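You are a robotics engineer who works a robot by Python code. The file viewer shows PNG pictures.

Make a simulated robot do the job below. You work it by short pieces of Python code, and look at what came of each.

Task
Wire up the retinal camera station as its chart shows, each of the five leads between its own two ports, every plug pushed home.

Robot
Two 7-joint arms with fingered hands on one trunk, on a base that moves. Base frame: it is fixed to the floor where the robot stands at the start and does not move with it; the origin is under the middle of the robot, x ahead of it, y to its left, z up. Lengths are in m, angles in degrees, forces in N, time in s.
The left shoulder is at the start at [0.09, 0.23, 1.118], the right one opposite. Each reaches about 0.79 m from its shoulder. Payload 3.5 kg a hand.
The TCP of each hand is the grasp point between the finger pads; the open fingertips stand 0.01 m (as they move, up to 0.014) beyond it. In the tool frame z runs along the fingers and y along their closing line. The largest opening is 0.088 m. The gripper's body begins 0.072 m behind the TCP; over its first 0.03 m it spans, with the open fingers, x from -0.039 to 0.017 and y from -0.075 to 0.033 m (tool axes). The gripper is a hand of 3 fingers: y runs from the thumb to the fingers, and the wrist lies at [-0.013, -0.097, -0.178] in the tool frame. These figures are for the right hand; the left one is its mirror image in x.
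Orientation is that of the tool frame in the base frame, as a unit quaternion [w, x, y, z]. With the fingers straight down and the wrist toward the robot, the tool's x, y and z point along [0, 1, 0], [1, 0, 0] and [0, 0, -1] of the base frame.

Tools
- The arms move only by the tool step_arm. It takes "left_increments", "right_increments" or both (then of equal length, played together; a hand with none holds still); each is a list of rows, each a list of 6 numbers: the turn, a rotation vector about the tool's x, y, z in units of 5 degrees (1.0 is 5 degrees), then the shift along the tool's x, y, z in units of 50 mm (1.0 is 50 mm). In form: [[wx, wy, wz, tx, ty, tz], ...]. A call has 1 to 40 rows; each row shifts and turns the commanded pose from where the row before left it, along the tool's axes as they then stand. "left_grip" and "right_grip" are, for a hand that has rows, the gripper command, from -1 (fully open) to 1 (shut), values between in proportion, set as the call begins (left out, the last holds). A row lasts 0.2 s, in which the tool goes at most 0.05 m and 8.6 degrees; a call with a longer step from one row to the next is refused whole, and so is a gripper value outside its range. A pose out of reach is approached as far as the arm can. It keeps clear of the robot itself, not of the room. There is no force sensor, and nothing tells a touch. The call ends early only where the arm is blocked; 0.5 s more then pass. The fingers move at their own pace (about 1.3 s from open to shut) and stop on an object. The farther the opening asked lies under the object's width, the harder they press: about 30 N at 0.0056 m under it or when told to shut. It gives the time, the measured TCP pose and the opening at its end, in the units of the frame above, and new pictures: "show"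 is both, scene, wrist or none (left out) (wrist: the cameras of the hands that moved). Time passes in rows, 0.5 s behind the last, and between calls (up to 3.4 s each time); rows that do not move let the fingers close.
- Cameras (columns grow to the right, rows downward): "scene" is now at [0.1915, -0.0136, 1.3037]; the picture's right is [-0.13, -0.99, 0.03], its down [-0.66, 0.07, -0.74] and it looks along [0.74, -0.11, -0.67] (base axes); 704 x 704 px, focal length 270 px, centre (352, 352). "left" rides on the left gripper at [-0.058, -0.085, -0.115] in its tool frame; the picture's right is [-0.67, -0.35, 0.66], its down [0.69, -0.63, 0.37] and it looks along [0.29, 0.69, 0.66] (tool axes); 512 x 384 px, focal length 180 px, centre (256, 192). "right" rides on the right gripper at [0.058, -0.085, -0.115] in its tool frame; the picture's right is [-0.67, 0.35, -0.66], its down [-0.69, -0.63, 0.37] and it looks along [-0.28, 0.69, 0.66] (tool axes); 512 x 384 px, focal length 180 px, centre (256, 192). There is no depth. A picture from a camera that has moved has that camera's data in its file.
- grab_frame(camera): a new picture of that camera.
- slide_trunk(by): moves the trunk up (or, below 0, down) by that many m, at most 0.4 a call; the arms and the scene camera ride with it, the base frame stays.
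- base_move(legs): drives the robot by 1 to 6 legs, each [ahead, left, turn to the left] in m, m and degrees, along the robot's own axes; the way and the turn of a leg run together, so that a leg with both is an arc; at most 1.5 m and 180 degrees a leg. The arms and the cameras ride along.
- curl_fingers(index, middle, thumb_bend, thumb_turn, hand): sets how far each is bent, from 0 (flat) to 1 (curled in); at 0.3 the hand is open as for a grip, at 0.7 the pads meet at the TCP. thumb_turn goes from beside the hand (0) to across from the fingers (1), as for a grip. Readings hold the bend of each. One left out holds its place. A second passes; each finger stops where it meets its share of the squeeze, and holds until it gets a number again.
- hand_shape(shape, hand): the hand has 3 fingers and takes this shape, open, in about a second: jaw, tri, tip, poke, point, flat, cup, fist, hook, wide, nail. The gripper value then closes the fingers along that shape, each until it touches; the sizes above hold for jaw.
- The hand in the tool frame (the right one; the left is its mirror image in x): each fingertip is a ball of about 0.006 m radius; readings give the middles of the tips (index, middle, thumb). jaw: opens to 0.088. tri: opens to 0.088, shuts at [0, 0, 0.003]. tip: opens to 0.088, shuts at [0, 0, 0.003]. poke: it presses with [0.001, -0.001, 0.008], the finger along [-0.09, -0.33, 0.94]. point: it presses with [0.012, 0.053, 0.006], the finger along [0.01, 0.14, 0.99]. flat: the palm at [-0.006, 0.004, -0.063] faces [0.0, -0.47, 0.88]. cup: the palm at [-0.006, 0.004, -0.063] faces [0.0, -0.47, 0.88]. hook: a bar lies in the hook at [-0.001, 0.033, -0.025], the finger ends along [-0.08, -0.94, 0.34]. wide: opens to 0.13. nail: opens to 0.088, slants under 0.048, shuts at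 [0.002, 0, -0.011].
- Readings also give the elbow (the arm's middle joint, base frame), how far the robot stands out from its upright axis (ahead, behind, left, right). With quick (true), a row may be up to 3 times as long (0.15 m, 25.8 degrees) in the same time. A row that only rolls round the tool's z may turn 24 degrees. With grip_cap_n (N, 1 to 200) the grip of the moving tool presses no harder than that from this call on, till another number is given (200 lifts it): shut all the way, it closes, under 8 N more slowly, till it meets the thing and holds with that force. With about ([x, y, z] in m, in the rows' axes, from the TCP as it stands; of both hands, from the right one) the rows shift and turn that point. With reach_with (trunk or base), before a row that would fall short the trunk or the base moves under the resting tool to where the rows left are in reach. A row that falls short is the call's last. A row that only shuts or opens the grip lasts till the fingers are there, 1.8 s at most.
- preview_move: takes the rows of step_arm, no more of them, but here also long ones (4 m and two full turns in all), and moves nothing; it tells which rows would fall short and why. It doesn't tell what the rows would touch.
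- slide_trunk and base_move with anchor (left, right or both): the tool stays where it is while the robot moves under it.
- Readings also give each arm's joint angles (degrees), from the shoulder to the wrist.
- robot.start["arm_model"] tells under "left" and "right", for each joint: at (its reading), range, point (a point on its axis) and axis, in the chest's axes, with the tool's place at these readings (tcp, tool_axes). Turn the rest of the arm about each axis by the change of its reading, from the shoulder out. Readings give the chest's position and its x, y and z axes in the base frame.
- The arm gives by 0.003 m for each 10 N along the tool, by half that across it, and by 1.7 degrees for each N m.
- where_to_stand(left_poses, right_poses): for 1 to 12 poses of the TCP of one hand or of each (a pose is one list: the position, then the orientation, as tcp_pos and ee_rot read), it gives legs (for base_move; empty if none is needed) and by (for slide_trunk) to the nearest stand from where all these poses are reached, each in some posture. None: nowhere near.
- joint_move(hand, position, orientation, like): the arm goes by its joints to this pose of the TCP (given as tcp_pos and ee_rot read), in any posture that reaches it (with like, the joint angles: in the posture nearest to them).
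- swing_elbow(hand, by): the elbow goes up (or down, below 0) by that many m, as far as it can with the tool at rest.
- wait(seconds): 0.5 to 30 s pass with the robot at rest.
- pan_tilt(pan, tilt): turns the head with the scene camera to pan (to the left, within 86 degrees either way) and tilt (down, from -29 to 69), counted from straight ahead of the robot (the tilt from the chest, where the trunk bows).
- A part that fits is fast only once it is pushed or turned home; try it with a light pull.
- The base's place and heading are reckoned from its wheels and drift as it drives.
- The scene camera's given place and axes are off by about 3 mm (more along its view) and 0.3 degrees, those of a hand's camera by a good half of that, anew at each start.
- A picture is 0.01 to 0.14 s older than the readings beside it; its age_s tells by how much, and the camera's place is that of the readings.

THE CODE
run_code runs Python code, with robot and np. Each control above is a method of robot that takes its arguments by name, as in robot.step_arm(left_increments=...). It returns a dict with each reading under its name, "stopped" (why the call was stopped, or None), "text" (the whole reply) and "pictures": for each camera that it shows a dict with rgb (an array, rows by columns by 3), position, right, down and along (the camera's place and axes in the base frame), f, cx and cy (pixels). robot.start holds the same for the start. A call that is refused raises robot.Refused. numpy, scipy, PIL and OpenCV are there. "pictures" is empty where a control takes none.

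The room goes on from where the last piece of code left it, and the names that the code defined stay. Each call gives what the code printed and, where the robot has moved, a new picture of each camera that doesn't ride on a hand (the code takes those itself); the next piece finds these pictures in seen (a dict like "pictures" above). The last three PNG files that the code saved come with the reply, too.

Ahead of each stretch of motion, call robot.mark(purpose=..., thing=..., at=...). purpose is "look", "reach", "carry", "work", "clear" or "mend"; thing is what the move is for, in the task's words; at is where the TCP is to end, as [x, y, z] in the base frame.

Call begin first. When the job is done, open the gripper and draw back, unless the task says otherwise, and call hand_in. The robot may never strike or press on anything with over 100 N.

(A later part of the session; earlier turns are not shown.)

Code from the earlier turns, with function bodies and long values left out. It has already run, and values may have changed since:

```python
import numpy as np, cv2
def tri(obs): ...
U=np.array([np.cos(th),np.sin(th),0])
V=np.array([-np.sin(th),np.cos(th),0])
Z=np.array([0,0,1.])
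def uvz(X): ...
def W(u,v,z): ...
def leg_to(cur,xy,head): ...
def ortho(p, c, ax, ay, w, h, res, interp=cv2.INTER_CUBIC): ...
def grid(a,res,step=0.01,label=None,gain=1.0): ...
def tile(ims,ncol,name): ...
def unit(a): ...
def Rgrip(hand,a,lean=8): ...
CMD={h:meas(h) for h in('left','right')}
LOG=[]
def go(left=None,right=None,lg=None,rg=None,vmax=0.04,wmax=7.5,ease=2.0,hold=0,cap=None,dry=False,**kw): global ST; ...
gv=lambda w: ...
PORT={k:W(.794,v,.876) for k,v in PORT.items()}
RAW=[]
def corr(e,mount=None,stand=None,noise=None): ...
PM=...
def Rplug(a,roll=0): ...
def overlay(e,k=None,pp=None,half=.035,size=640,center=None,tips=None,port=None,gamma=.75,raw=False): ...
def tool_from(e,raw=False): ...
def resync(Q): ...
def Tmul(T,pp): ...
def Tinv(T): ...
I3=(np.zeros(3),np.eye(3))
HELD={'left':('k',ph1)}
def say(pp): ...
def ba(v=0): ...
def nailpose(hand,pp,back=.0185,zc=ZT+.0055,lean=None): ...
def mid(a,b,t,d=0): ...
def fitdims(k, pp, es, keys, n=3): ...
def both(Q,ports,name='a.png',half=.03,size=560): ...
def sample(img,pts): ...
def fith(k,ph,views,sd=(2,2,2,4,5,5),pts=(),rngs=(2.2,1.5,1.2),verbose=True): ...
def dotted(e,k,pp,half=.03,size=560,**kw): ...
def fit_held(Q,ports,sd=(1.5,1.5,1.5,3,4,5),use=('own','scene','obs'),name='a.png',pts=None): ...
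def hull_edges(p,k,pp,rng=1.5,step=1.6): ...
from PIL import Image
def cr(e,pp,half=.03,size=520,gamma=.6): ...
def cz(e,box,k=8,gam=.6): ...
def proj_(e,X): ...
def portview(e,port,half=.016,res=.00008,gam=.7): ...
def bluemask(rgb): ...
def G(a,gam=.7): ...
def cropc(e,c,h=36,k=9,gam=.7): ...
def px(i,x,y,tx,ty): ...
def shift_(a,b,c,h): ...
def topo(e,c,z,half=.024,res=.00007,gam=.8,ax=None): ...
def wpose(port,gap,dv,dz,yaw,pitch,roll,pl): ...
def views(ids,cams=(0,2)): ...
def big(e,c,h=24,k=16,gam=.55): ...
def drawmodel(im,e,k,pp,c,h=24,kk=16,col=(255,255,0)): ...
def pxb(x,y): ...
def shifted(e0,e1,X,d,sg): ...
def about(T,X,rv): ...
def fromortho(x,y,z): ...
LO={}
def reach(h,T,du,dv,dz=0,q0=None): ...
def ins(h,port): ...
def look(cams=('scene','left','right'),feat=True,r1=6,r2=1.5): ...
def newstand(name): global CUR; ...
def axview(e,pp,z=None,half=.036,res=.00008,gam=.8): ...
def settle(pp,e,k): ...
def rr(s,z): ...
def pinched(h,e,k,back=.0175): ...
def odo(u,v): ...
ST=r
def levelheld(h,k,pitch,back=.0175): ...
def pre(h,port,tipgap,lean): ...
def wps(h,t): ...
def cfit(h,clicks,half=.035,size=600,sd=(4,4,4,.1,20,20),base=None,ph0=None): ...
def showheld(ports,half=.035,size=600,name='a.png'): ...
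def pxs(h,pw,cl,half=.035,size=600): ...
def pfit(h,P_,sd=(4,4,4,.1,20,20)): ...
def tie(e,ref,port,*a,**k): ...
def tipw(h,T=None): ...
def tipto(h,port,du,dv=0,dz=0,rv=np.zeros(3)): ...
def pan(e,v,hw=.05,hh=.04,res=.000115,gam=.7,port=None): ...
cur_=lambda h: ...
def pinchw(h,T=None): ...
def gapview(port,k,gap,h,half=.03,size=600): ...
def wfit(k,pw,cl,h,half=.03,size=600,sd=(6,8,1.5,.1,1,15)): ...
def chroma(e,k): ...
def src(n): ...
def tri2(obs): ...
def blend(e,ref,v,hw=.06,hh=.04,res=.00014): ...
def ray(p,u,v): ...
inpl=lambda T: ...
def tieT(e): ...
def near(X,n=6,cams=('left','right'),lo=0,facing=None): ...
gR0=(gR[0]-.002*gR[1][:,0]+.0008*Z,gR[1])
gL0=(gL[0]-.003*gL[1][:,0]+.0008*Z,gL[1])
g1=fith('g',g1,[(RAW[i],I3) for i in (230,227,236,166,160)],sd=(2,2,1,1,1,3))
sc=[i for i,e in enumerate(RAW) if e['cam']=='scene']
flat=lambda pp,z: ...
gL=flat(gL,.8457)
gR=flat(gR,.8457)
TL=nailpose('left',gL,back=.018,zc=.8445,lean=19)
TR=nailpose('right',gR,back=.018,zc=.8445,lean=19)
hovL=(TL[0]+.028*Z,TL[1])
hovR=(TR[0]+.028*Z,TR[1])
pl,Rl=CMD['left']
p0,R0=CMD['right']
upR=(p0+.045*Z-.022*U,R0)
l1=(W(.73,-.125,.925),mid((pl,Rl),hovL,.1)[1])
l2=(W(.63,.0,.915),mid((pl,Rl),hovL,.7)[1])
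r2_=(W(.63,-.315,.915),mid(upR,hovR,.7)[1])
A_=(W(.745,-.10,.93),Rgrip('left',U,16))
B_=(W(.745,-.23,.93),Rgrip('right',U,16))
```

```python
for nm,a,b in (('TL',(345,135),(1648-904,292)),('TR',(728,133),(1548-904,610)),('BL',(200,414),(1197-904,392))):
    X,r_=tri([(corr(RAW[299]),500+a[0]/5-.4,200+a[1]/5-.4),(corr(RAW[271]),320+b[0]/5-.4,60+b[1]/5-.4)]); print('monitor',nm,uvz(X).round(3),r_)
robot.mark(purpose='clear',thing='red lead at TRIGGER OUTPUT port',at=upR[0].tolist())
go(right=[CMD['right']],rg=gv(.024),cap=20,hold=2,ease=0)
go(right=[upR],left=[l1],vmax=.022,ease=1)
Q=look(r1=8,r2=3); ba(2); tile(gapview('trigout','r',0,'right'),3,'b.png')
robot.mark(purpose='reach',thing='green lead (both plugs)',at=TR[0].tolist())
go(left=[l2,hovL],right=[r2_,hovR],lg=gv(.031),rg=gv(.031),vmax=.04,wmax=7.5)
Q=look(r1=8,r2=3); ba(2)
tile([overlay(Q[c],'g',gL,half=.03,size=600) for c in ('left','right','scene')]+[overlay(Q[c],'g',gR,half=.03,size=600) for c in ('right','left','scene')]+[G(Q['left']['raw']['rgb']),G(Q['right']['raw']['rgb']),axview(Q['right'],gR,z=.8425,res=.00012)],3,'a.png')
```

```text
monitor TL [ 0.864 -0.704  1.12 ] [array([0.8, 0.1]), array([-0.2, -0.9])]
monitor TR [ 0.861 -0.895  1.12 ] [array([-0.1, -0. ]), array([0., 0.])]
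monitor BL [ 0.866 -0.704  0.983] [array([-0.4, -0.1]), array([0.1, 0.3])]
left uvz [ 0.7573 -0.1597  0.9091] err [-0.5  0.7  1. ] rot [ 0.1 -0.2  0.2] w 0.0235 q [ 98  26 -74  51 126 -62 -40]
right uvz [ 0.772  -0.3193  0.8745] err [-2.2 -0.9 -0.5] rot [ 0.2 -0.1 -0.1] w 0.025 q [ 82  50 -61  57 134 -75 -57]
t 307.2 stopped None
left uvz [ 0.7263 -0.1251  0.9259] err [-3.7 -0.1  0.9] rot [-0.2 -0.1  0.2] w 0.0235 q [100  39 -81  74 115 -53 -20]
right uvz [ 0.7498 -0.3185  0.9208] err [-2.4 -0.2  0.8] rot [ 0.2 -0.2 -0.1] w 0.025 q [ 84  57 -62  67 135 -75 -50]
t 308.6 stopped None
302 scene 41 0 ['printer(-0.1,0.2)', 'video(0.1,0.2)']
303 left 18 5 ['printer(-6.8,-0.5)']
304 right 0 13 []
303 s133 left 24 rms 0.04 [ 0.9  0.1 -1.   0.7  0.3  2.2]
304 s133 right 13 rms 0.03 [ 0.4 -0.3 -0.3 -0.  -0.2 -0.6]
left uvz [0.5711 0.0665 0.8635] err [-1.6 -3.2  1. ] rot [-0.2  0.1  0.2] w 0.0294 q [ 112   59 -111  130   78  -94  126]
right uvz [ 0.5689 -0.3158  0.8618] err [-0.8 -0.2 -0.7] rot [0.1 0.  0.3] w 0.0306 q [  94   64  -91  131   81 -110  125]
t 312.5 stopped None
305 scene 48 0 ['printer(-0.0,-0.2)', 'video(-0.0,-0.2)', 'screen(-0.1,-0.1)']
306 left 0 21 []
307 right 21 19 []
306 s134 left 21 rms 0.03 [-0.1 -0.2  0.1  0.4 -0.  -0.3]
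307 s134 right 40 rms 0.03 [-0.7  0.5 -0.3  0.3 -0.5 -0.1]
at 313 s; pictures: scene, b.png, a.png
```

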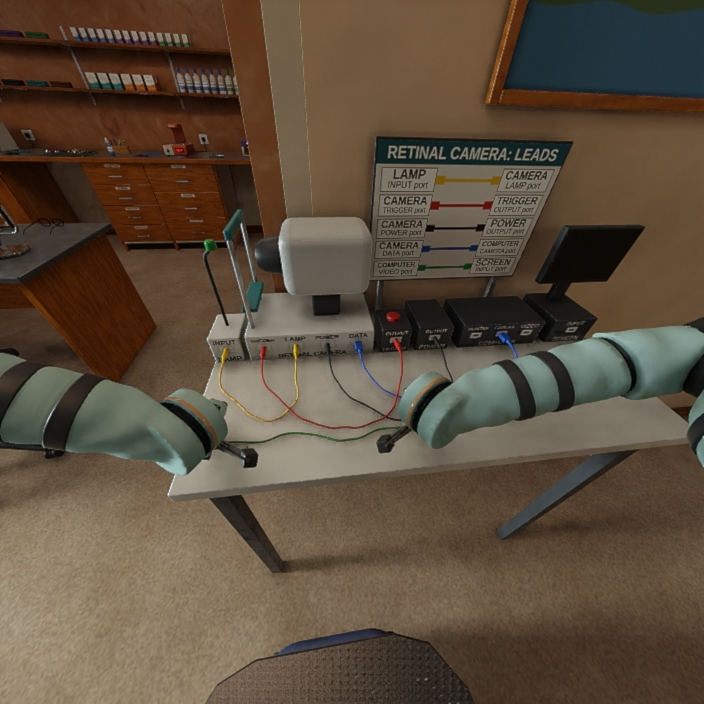

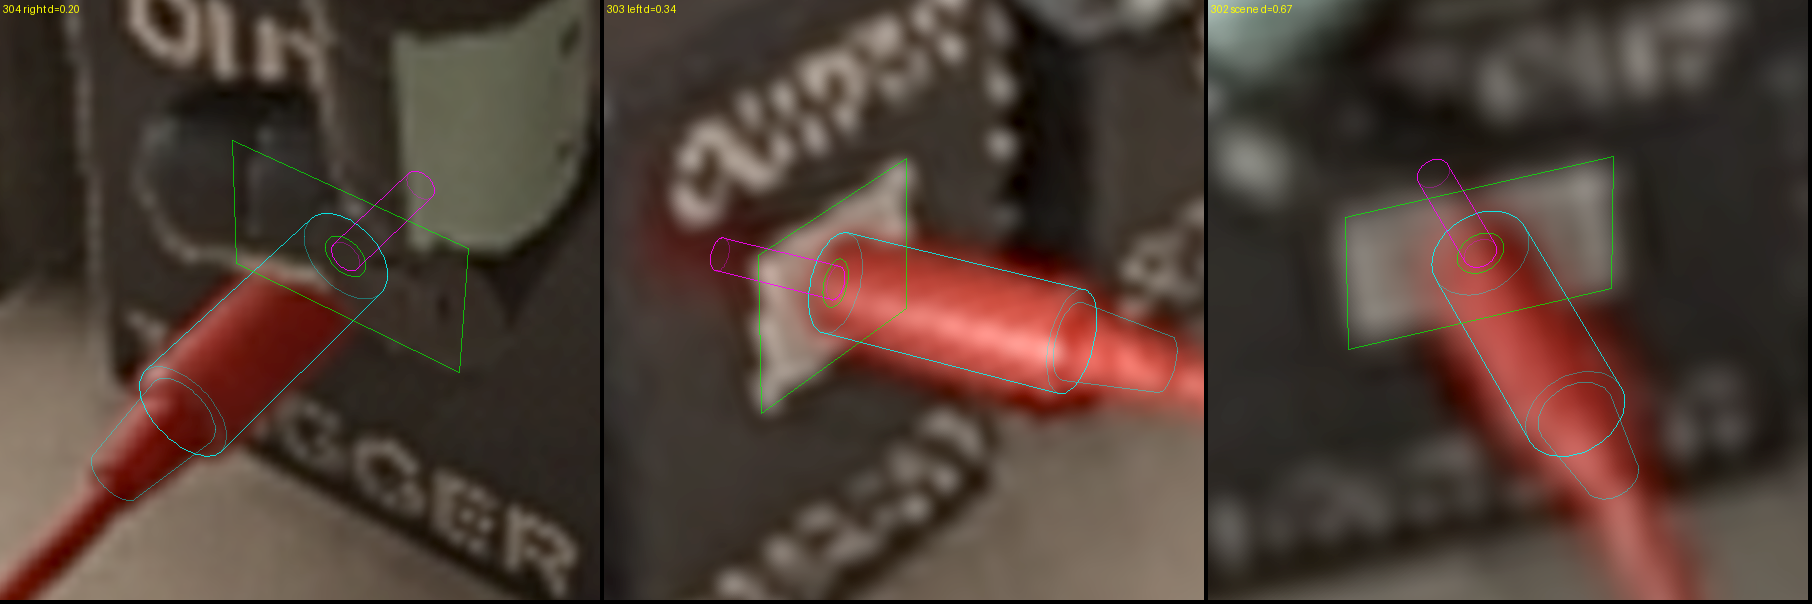

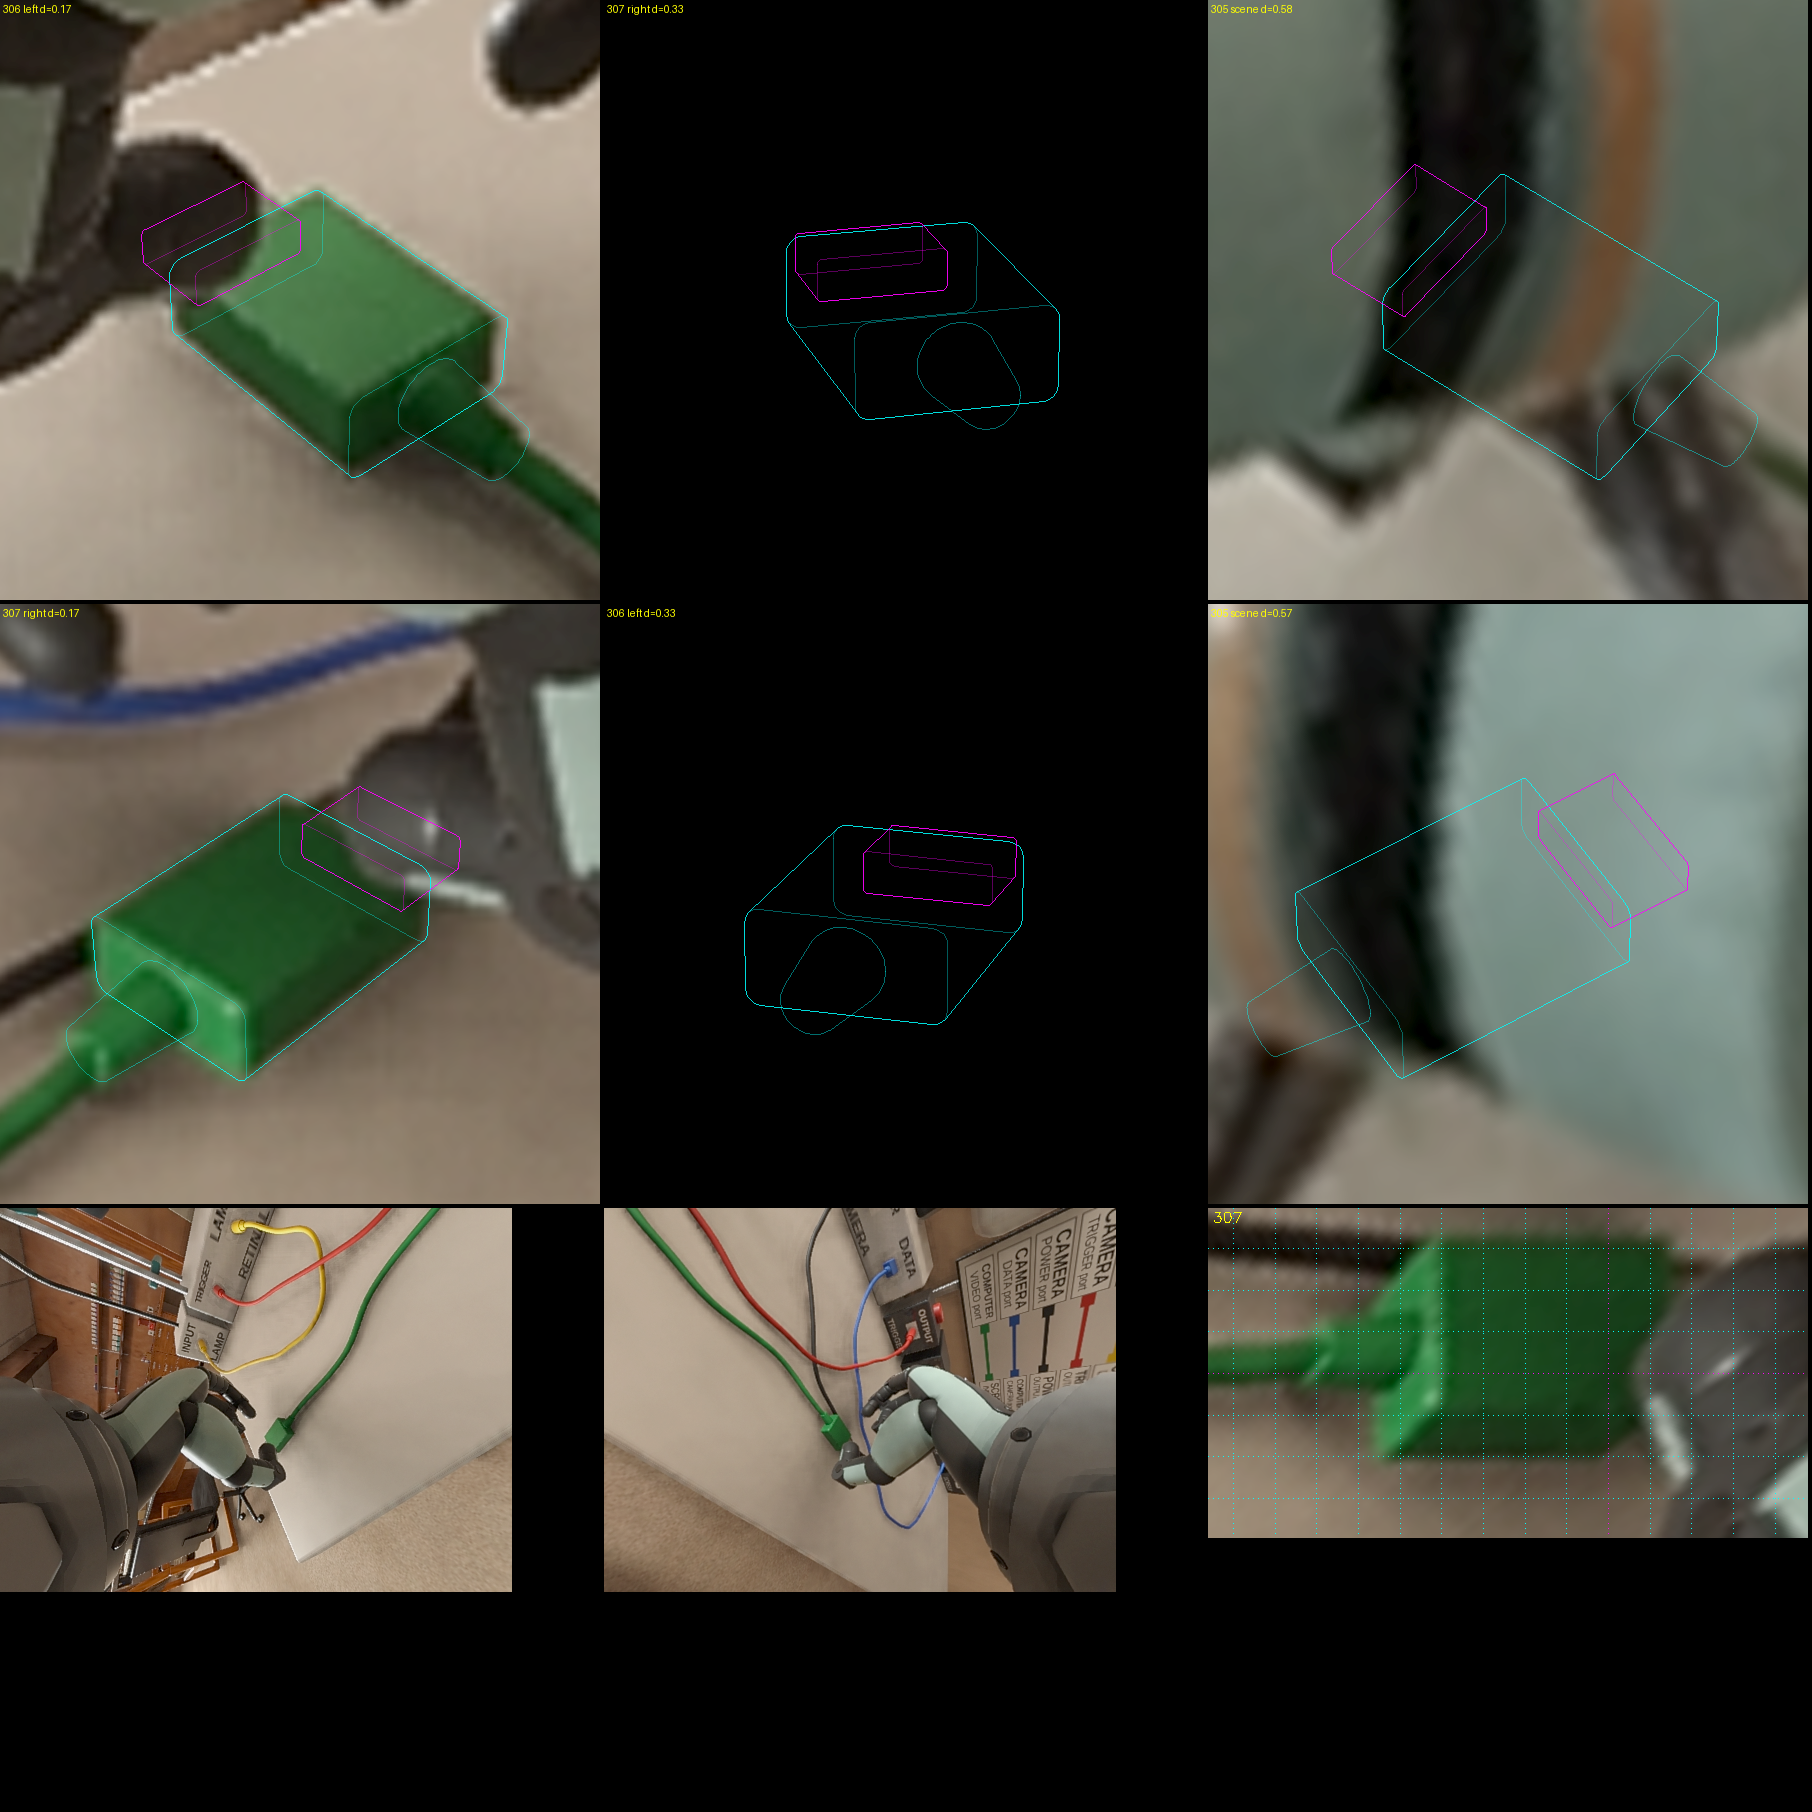

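```python
for i in (303,297,294): RAW[i]['obs'].pop('printer',None)
gL=flat(fith('g',gL,[(Q['left'],I3)],sd=(1,1.2,.2,.1,.1,2)),.8457); gR=flat(fith('g',gR,[(Q['right'],I3)],sd=(1,1.2,.2,.1,.1,2)),.8457); say(gL); say(gR)
resync(Q)
TL=nailpose('left',gL,back=.0185,zc=.8445,lean=19); TR=nailpose('right',gR,back=.0185,zc=.8445,lean=19)
tpR=np.array(ST['right_fingertips']); tpL=np.array(ST['left_fingertips'])
inp=lambda T,tp,pp:np.round(((T[0]+tp@T[1].T)[[0,2]]-pp[0])@pp[1]*1e3,1).tolist()
print(inp(TL,tpL,gL),inp(TR,tpR,gR))
y=gR[1][:,1]; iy=inp(TR,tpR,gR)[0][1]*1e-3
Ta=(TR[0]+(.018-iy)*y+.006*Z,TR[1]); Tb=(TR[0]+(.0055-iy)*y+.005*Z,TR[1]); Tc=(TR[0]+(.0045-iy)*y,TR[1])
print(inp(Ta,tpR,gR),inp(Tb,tpR,gR),inp(Tc,tpR,gR))
go(left=[TL],right=[Ta],vmax=.012,ease=1)
go(right=[Tb],vmax=.004,ease=0)
Q=look(); ba(2)
TW={h:(lambda T:T[0]+np.array(ST[h+'_fingertips'])@T[1].T)(tool_from(Q[h])) for h in ('left','right')}
print(inp(tool_from(Q['left']),np.array(ST['left_fingertips']),gL),inp(tool_from(Q['right']),np.array(ST['right_fingertips']),gR))
tile([overlay(Q['left'],'g',gL,half=.04,size=700,tips=TW['left'][[0,2]]),overlay(Q['right'],'g',gR,half=.04,size=700,tips=TW['right'][[0,2]])],2,'a.png')
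```

```text
change [ 0.49 -0.35 -0.   -0.    0.   -1.2 ] +- [0.28 0.22 0.2  0.1  0.1  0.35] tip sd [0.24 0.2 ] n [35] med [0.27]
change [-0.29 -0.11 -0.04 -0.    0.    0.09] +- [0.24 0.28 0.2  0.1  0.1  0.55] tip sd [0.34 0.2 ] n [35] med [0.15]
front [0.5733 0.0826 0.8457] heading 88.0 pitch 0.0 roll 0.0
front [ 0.5693 -0.3278  0.8457] heading -91.1 pitch 0.0 roll 0.0
left cmd moved by [-1.1 -2.9  0.2] [-0.26  0.16 -0.02]
right cmd moved by [-0.   0.2 -1.1] [0.19 0.07 0.31]
[[-17.3, -21.2, -2.3], [-17.3, 22.2, -1.9]] [[-17.3, 21.1, -2.3], [-18.1, -22.9, 0.0]]
[[-17.3, 18.0, 3.7], [-18.1, -26.0, 6.0]] [[-17.3, 5.5, 2.7], [-18.1, -38.5, 5.0]] [[-17.3, 4.5, -2.3], [-18.1, -39.5, 0.0]]
left uvz [0.5723 0.0707 0.8381] err [-0.5  1.   3.6] rot [-0.3 -0.4  0.5] w 0.0303 q [ 108   58 -112  128   72  -94  127]
right uvz [ 0.5633 -0.315   0.8433] err [-3.2 -0.2  2.8] rot [-0.1 -0.1 -0.4] w 0.0306 q [  92   62  -93  130   78 -110  127]
t 313.8 stopped None
left uvz [0.5724 0.0704 0.8381] err [-0.4  0.7  3.6] rot [-0.3 -0.4  0.5] w 0.0314 q [ 108   58 -112  128   72  -94  127]
right uvz [ 0.5517 -0.3142  0.8418] err [-2.4  0.3  2.3] rot [ 0.  -0.  -0.4] w 0.0306 q [  92   62  -93  133   78 -112  130]
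t 315.1 stopped None
308 scene 48 0 ['printer(-0.0,-0.2)', 'video(0.2,-0.2)', 'screen(0.2,0.0)']
309 left 0 21 []
310 right 22 20 []
309 s136 left 21 rms 0.03 [-0.4  0.5 -0.5  0.9  0.8  0.4]
310 s136 right 42 rms 0.03 [-0.1 -0.8  0.6 -0.3 -0.2  0.6]
[[-17.0, -20.9, 0.1], [-16.5, 21.3, 1.4]] [[-16.0, 5.0, 4.7], [-17.5, -39.8, 6.3]]
at 315 s; pictures: scene, a.png
```

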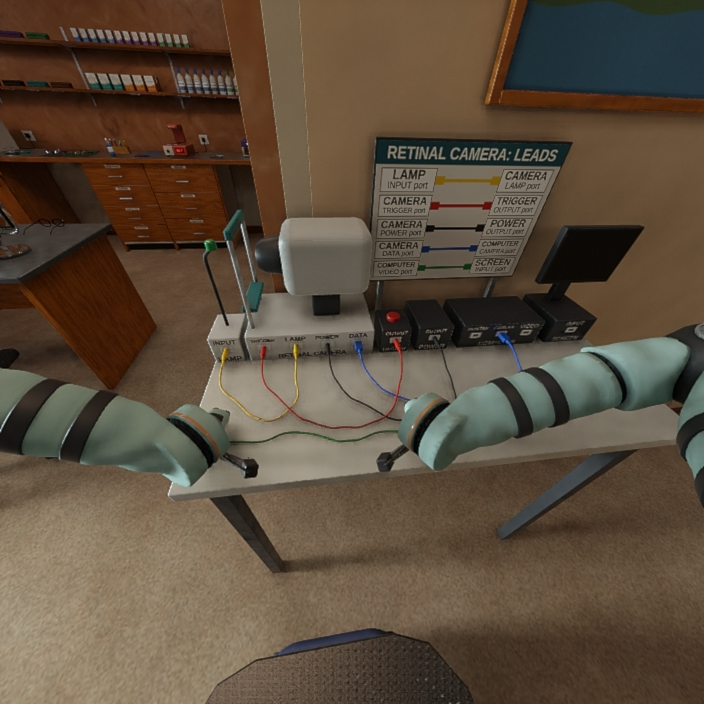

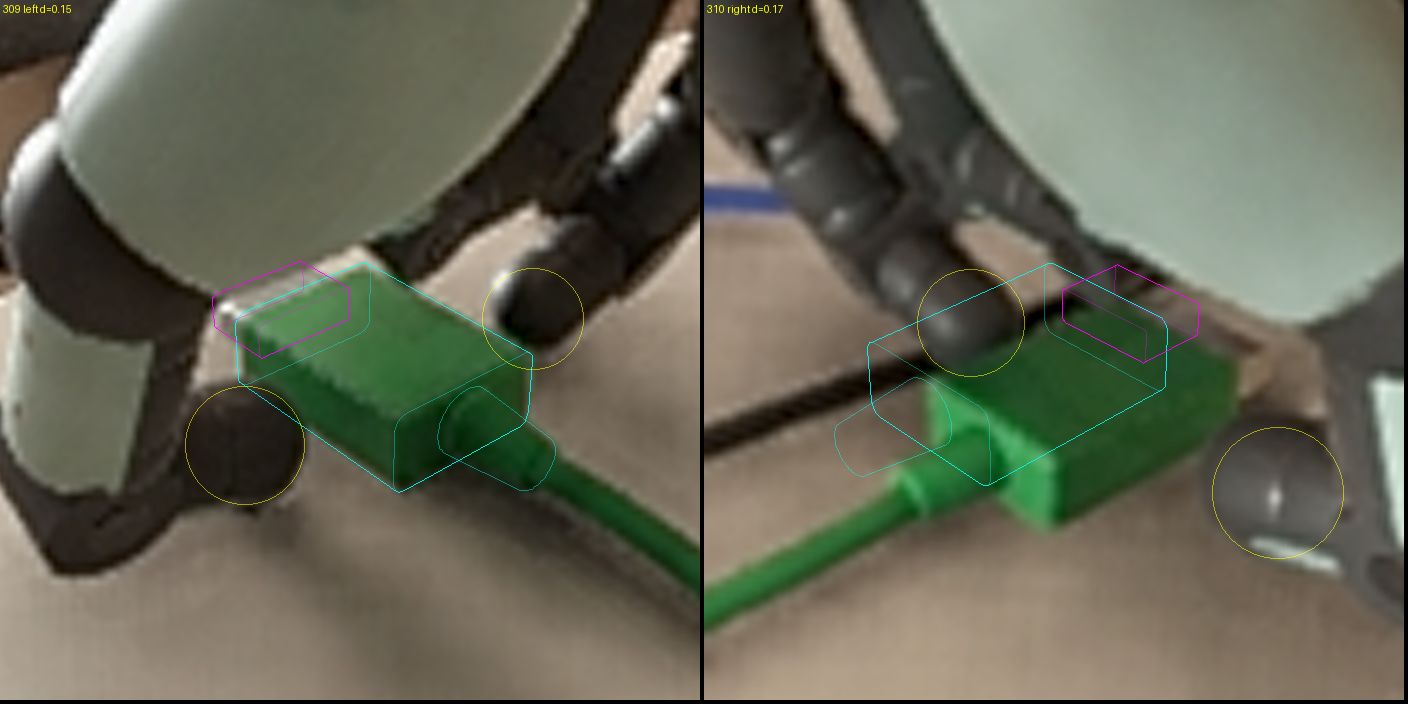

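```python
Tc=(Tc[0]-.0008*y-.0012*gR[1][:,0]-.0005*Z,Tc[1])
go(right=[Tc],vmax=.004,ease=0)
go(left=[CMD['left']],right=[CMD['right']],lg=1,rg=1,cap=5,hold=4,ease=0)
Q=look(); ba(2)
ims=[]; PW={}
for h in ('left','right'):
    pw=pinched(h,Q[h],'g',back=.0175); T=tool_from(Q[h]); tw=T[0]+np.array(ST[h+'_fingertips'])@T[1].T
    pw=(np.r_[pw[0][:2],.8457],pw[1])
    pw=fith('g',pw,[(Q[h],I3)],sd=(2,1.5,.4,1,1,4)); say(pw); PW[h]=pw
    print('tips in plug frame',np.round((tw[[0,2]]-pw[0])@pw[1]*1e3,1).tolist(), tw[:,2])
    ims.append(overlay(Q[h],'g',pw,half=.04,size=700,tips=tw[[0,2]]))
tile(ims,2,'a.png')
```

```text
left uvz [0.5721 0.0702 0.8385] err [-0.7  0.5  4. ] rot [-0.2 -0.5  0.4] w 0.0306 q [ 108   58 -112  128   72  -94  127]
right uvz [ 0.5515 -0.3133  0.8364] err [-0.7  0.   2.4] rot [ 0.2 -0.2 -0.4] w 0.0317 q [  91   62  -94  133   78 -112  130]
t 316.0 stopped None
left uvz [0.5726 0.0708 0.8381] err [-0.2  1.1  3.6] rot [-0.2 -0.3  0.4] w 0.017 q [ 108   58 -112  128   72  -94  127]
right uvz [ 0.5519 -0.3129  0.8366] err [-0.3  0.4  2.6] rot [ 0.2 -0.2 -0.4] w 0.0171 q [  91   62  -94  133   78 -112  130]
t 317.9 stopped None
311 scene 48 0 ['printer(-0.1,-0.2)', 'video(0.2,-0.2)', 'screen(0.0,0.0)']
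312 left 0 21 []
313 right 22 20 []
312 s138 left 21 rms 0.02 [-0.4  0.4 -0.4  0.7  0.6  0.5]
313 s138 right 42 rms 0.04 [-0.3 -0.7 -0.  -0.3  0.9  0.9]
change [-0.01  0.37 -0.04 -2.42  1.36 -0.87] +- [0.53 0.45 0.37 1.23 1.25 1.54] tip sd [0.59 0.46] n [30] med [0.54]
front [0.5723 0.0814 0.8457] heading 87.6 pitch -1.3 roll -2.4
tips in plug frame [[-17.7, -14.9, -0.8], [-17.3, 13.6, 1.8]] [0.846  0.8819 0.8472]
change [ 1.16  0.85  0.03 -0.13 -0.    0.33] +- [0.47 0.51 0.38 0.88 0.8  1.03] tip sd [0.59 0.41] n [30] med [0.19]
front [ 0.5522 -0.3261  0.8457] heading -91.2 pitch 0.0 roll -0.1
tips in plug frame [[-18.4, 14.0, 1.4], [-19.0, -15.5, 2.2]] [0.8471 0.8829 0.848 ]
at 318 s; pictures: scene, a.png
```

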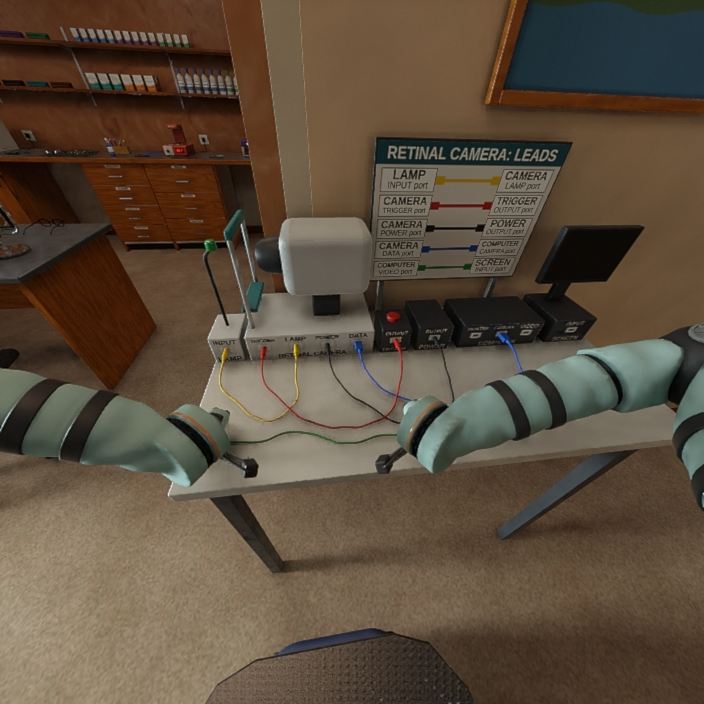

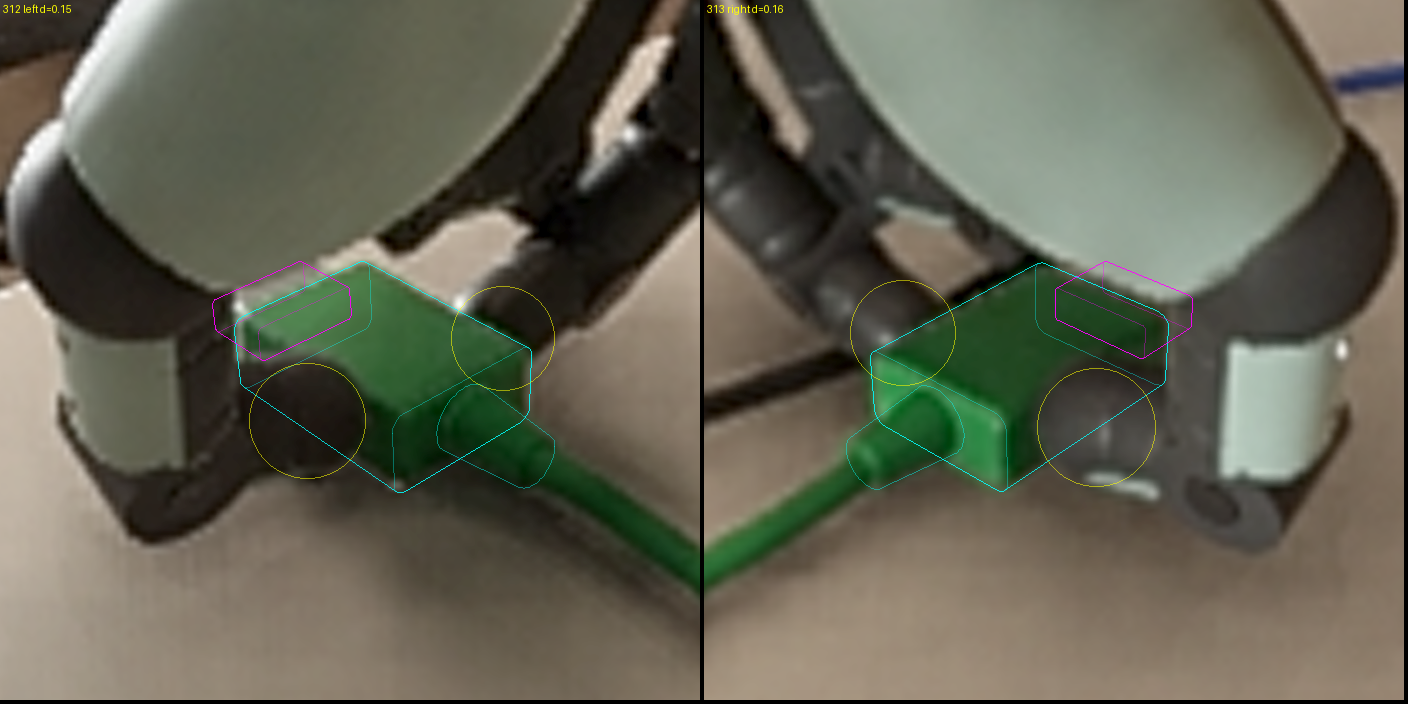

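```python
for h in ('left','right'): HELD[h]=('g',Tmul(Tinv(tool_from(Q[h])),flat(PW[h],.8457)))
resync(Q)
pl,Rl=CMD['left']; p0,R0=CMD['right']
hd=lambda d:U*np.cos(np.radians(d))+V*np.sin(np.radians(d))
L0=(pl+.022*Z-.004*V,Rl); R0_=(p0+.022*Z+.004*V,R0)
L1=(W(.60,.045,.945),Rgrip('left',hd(58),19)); R1=(W(.60,-.285,.945),Rgrip('right',hd(-58),19))
go(left=[L0,L1],right=[R0_,R1],dry=True)
robot.mark(purpose='carry',thing='green lead to COMPUTER VIDEO and SCREEN INPUT ports',at=pre('right','screen',.018,19)[0].tolist())
go(left=[L0],right=[R0_],lg=1,rg=1,cap=20,vmax=.008,ease=0)
if min(ST['left_grip_width'],ST['right_grip_width'])>.011:
    go(left=[L1],right=[R1],vmax=.02,wmax=6,ease=1)
Q=look(r1=8,r2=3); ba(2)
tile([overlay(Q[c],'g',cur_(h),half=.035,size=600) for h in ('left','right') for c in (h,'left' if h=='right' else 'right','scene')],3,'a.png')
```

```text
left cmd moved by [0.8 0.3 1.8] [-0.33 -0.33  0.38]
right cmd moved by [-0.2 -0.1  2.9] [ 0.19 -0.15 -0.3 ]
8 every row is in reach
left fingertips at the last pose, as now bent (base frame): [[0.597, 0.115, 0.952], [0.582, 0.119, 0.989], [0.572, 0.127, 0.954]]
right fingertips at the last pose, as now bent (base frame): [[0.64, -0.188, 0.953], [0.625, -0.196, 0.989], [0.618, -0.206, 0.954]]
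left uvz [0.5721 0.067  0.8562] err [-1.5  1.  -2.1] rot [0.2 0.1 0. ] w 0.0149 q [ 110   59 -111  130   76  -94  126]
right uvz [ 0.5514 -0.3108  0.8578] err [-0.6 -1.3 -1. ] rot [-0.1  0.1  0. ] w 0.0154 q [  94   62  -92  134   82 -113  130]
t 319.0 stopped None
left uvz [0.5984 0.0465 0.9413] err [-1.6  1.5 -3.7] rot [ 0.2  0.4 -0.1] w 0.0149 q [ 116   72 -103  129   74  -68   77]
right uvz [ 0.6004 -0.2829  0.9435] err [ 0.4  2.1 -1.5] rot [-0.5 -0.  -0.3] w 0.0153 q [ 96  72 -79 130  78 -82  74]
t 320.9 stopped None
314 scene 48 0 []
315 left 0 5 []
316 right 4 0 ['printer(1.7,1.5)']
315 s140 left 5 rms 0.08 [ 0.4 -0.9  0.  -0.2 -0.4 -0.9]
316 s140 right 5 rms 0.02 [-0.4 -0.8 -0.3  1.4  1.1 -0.9]
at 321 s; pictures: scene, a.png
```

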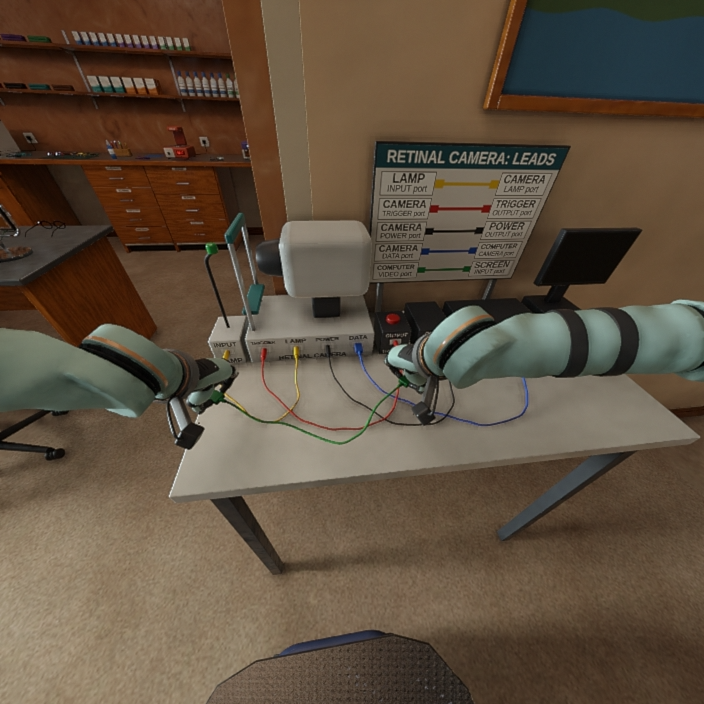

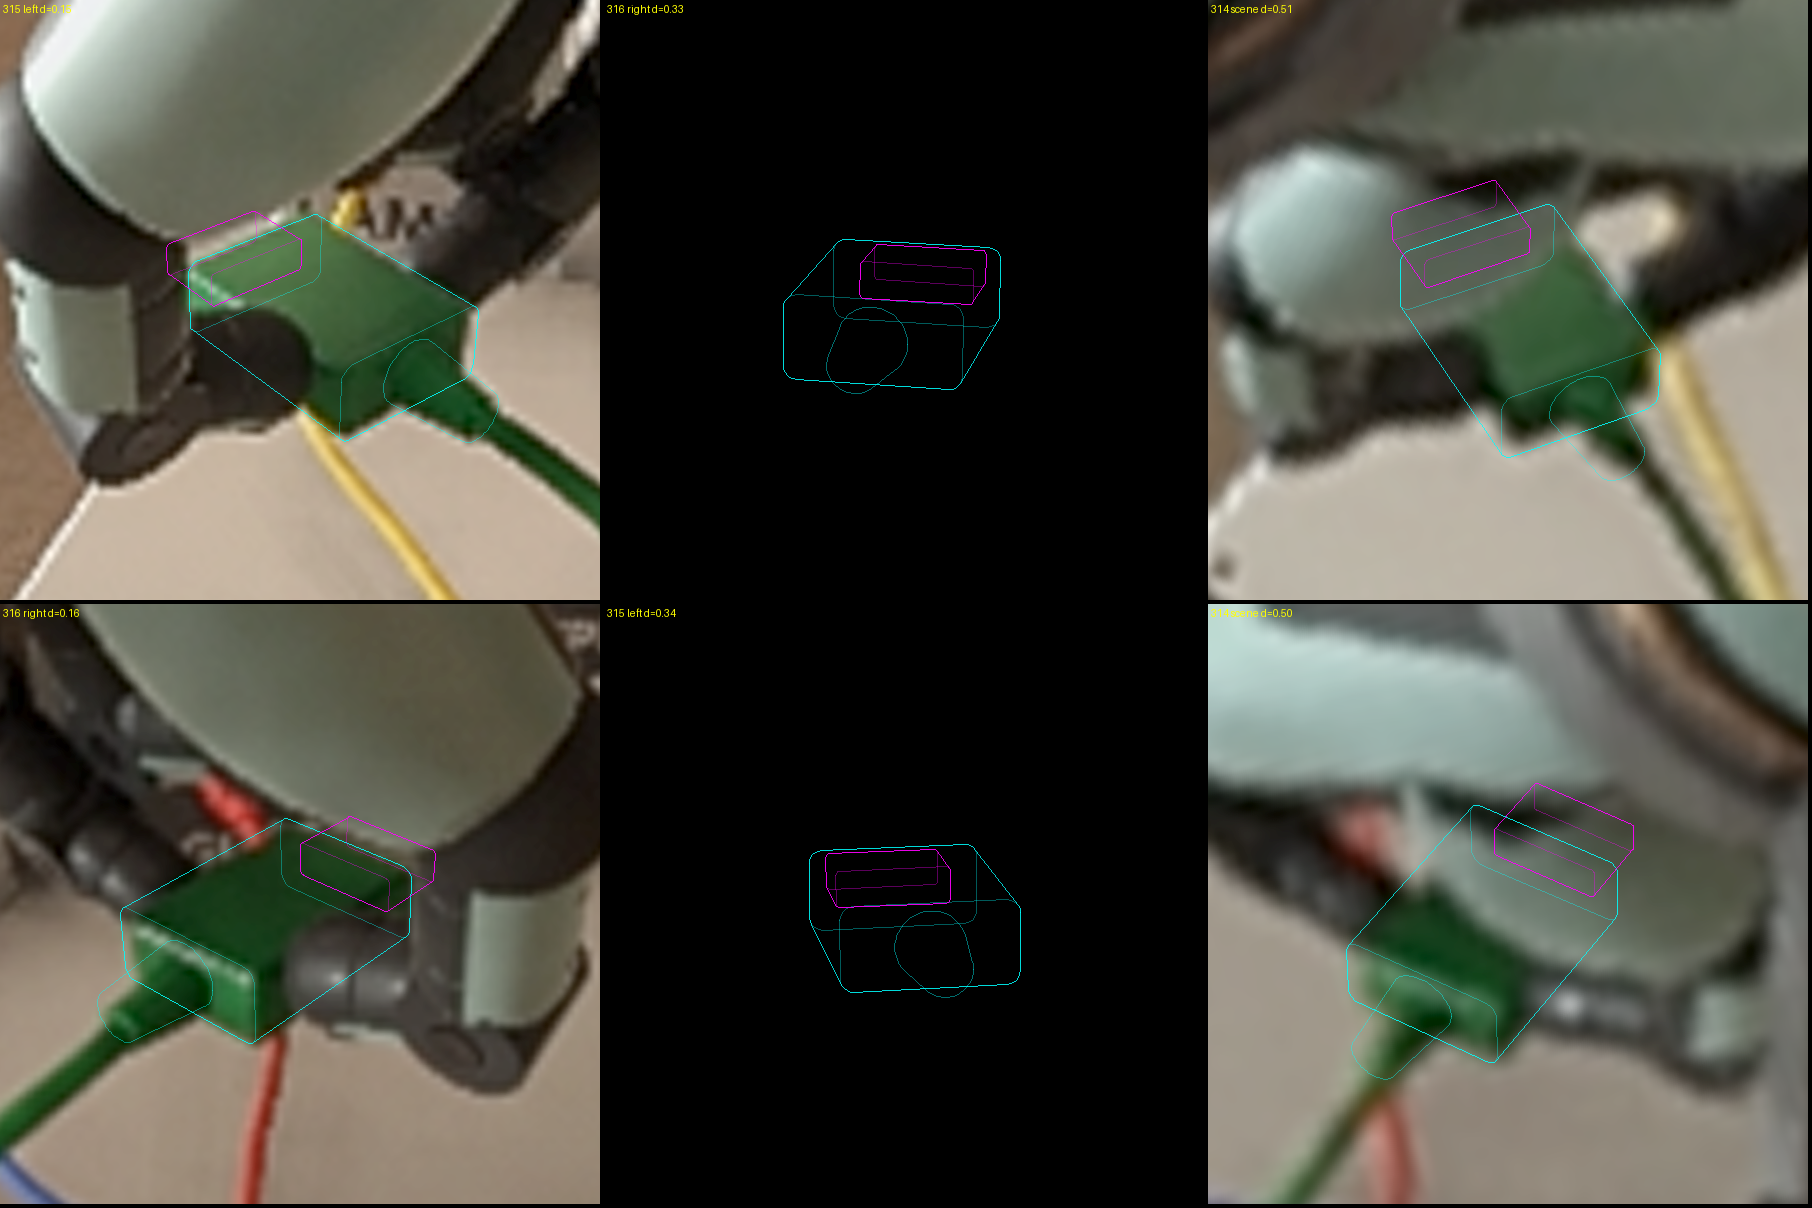

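```python
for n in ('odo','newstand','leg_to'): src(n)
X,hd_=odo(.125,-.68); leg=leg_to(ST['robot x, y, heading'],X,hd_); print(leg)
r=robot.base_move(legs=[leg]); ST=r; LOG.append(r); print(r['stopped'],r['robot x, y, heading'],r['clock'])
newstand('C'); Q=look(r1=14,r2=7); ba(3); resync(Q)
print({h:uvz(CMD[h][0]).round(4) for h in CMD}, ST['left_grip_width'],ST['right_grip_width'])
tile([overlay(Q[c],'g',cur_(h),half=.035,size=600) for h in ('left','right') for c in (h,'scene')]+[pan(Q['scene'],-.72,.13,.06,.00043),pan(Q['right'],-.72,.13,.06,.00043)],3,'a.png')
```

```text
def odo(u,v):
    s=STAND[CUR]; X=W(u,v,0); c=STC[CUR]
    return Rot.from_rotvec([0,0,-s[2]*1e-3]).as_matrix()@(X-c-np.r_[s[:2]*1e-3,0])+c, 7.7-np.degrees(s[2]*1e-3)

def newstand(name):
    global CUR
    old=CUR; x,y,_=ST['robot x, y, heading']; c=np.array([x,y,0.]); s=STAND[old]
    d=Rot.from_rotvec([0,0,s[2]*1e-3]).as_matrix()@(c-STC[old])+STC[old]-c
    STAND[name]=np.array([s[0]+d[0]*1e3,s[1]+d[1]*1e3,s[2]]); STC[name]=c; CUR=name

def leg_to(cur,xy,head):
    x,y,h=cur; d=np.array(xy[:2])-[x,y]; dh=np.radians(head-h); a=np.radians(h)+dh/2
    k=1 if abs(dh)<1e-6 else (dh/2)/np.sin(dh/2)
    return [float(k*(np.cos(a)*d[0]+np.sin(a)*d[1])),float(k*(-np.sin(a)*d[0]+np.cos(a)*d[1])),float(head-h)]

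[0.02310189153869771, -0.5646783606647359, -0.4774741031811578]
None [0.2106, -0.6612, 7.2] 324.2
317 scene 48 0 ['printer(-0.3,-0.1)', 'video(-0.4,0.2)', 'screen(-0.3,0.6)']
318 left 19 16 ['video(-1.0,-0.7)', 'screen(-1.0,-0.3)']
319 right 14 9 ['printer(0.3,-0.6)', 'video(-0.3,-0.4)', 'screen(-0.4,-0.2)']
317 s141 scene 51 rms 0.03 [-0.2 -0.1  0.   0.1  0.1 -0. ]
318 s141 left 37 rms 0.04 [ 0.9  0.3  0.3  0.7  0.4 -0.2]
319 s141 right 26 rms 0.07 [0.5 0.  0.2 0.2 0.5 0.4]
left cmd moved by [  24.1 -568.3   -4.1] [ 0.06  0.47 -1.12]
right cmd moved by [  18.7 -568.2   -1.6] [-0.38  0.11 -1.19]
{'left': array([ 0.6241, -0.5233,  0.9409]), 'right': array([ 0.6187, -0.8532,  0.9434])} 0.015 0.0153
at 324 s; pictures: scene, a.png
```

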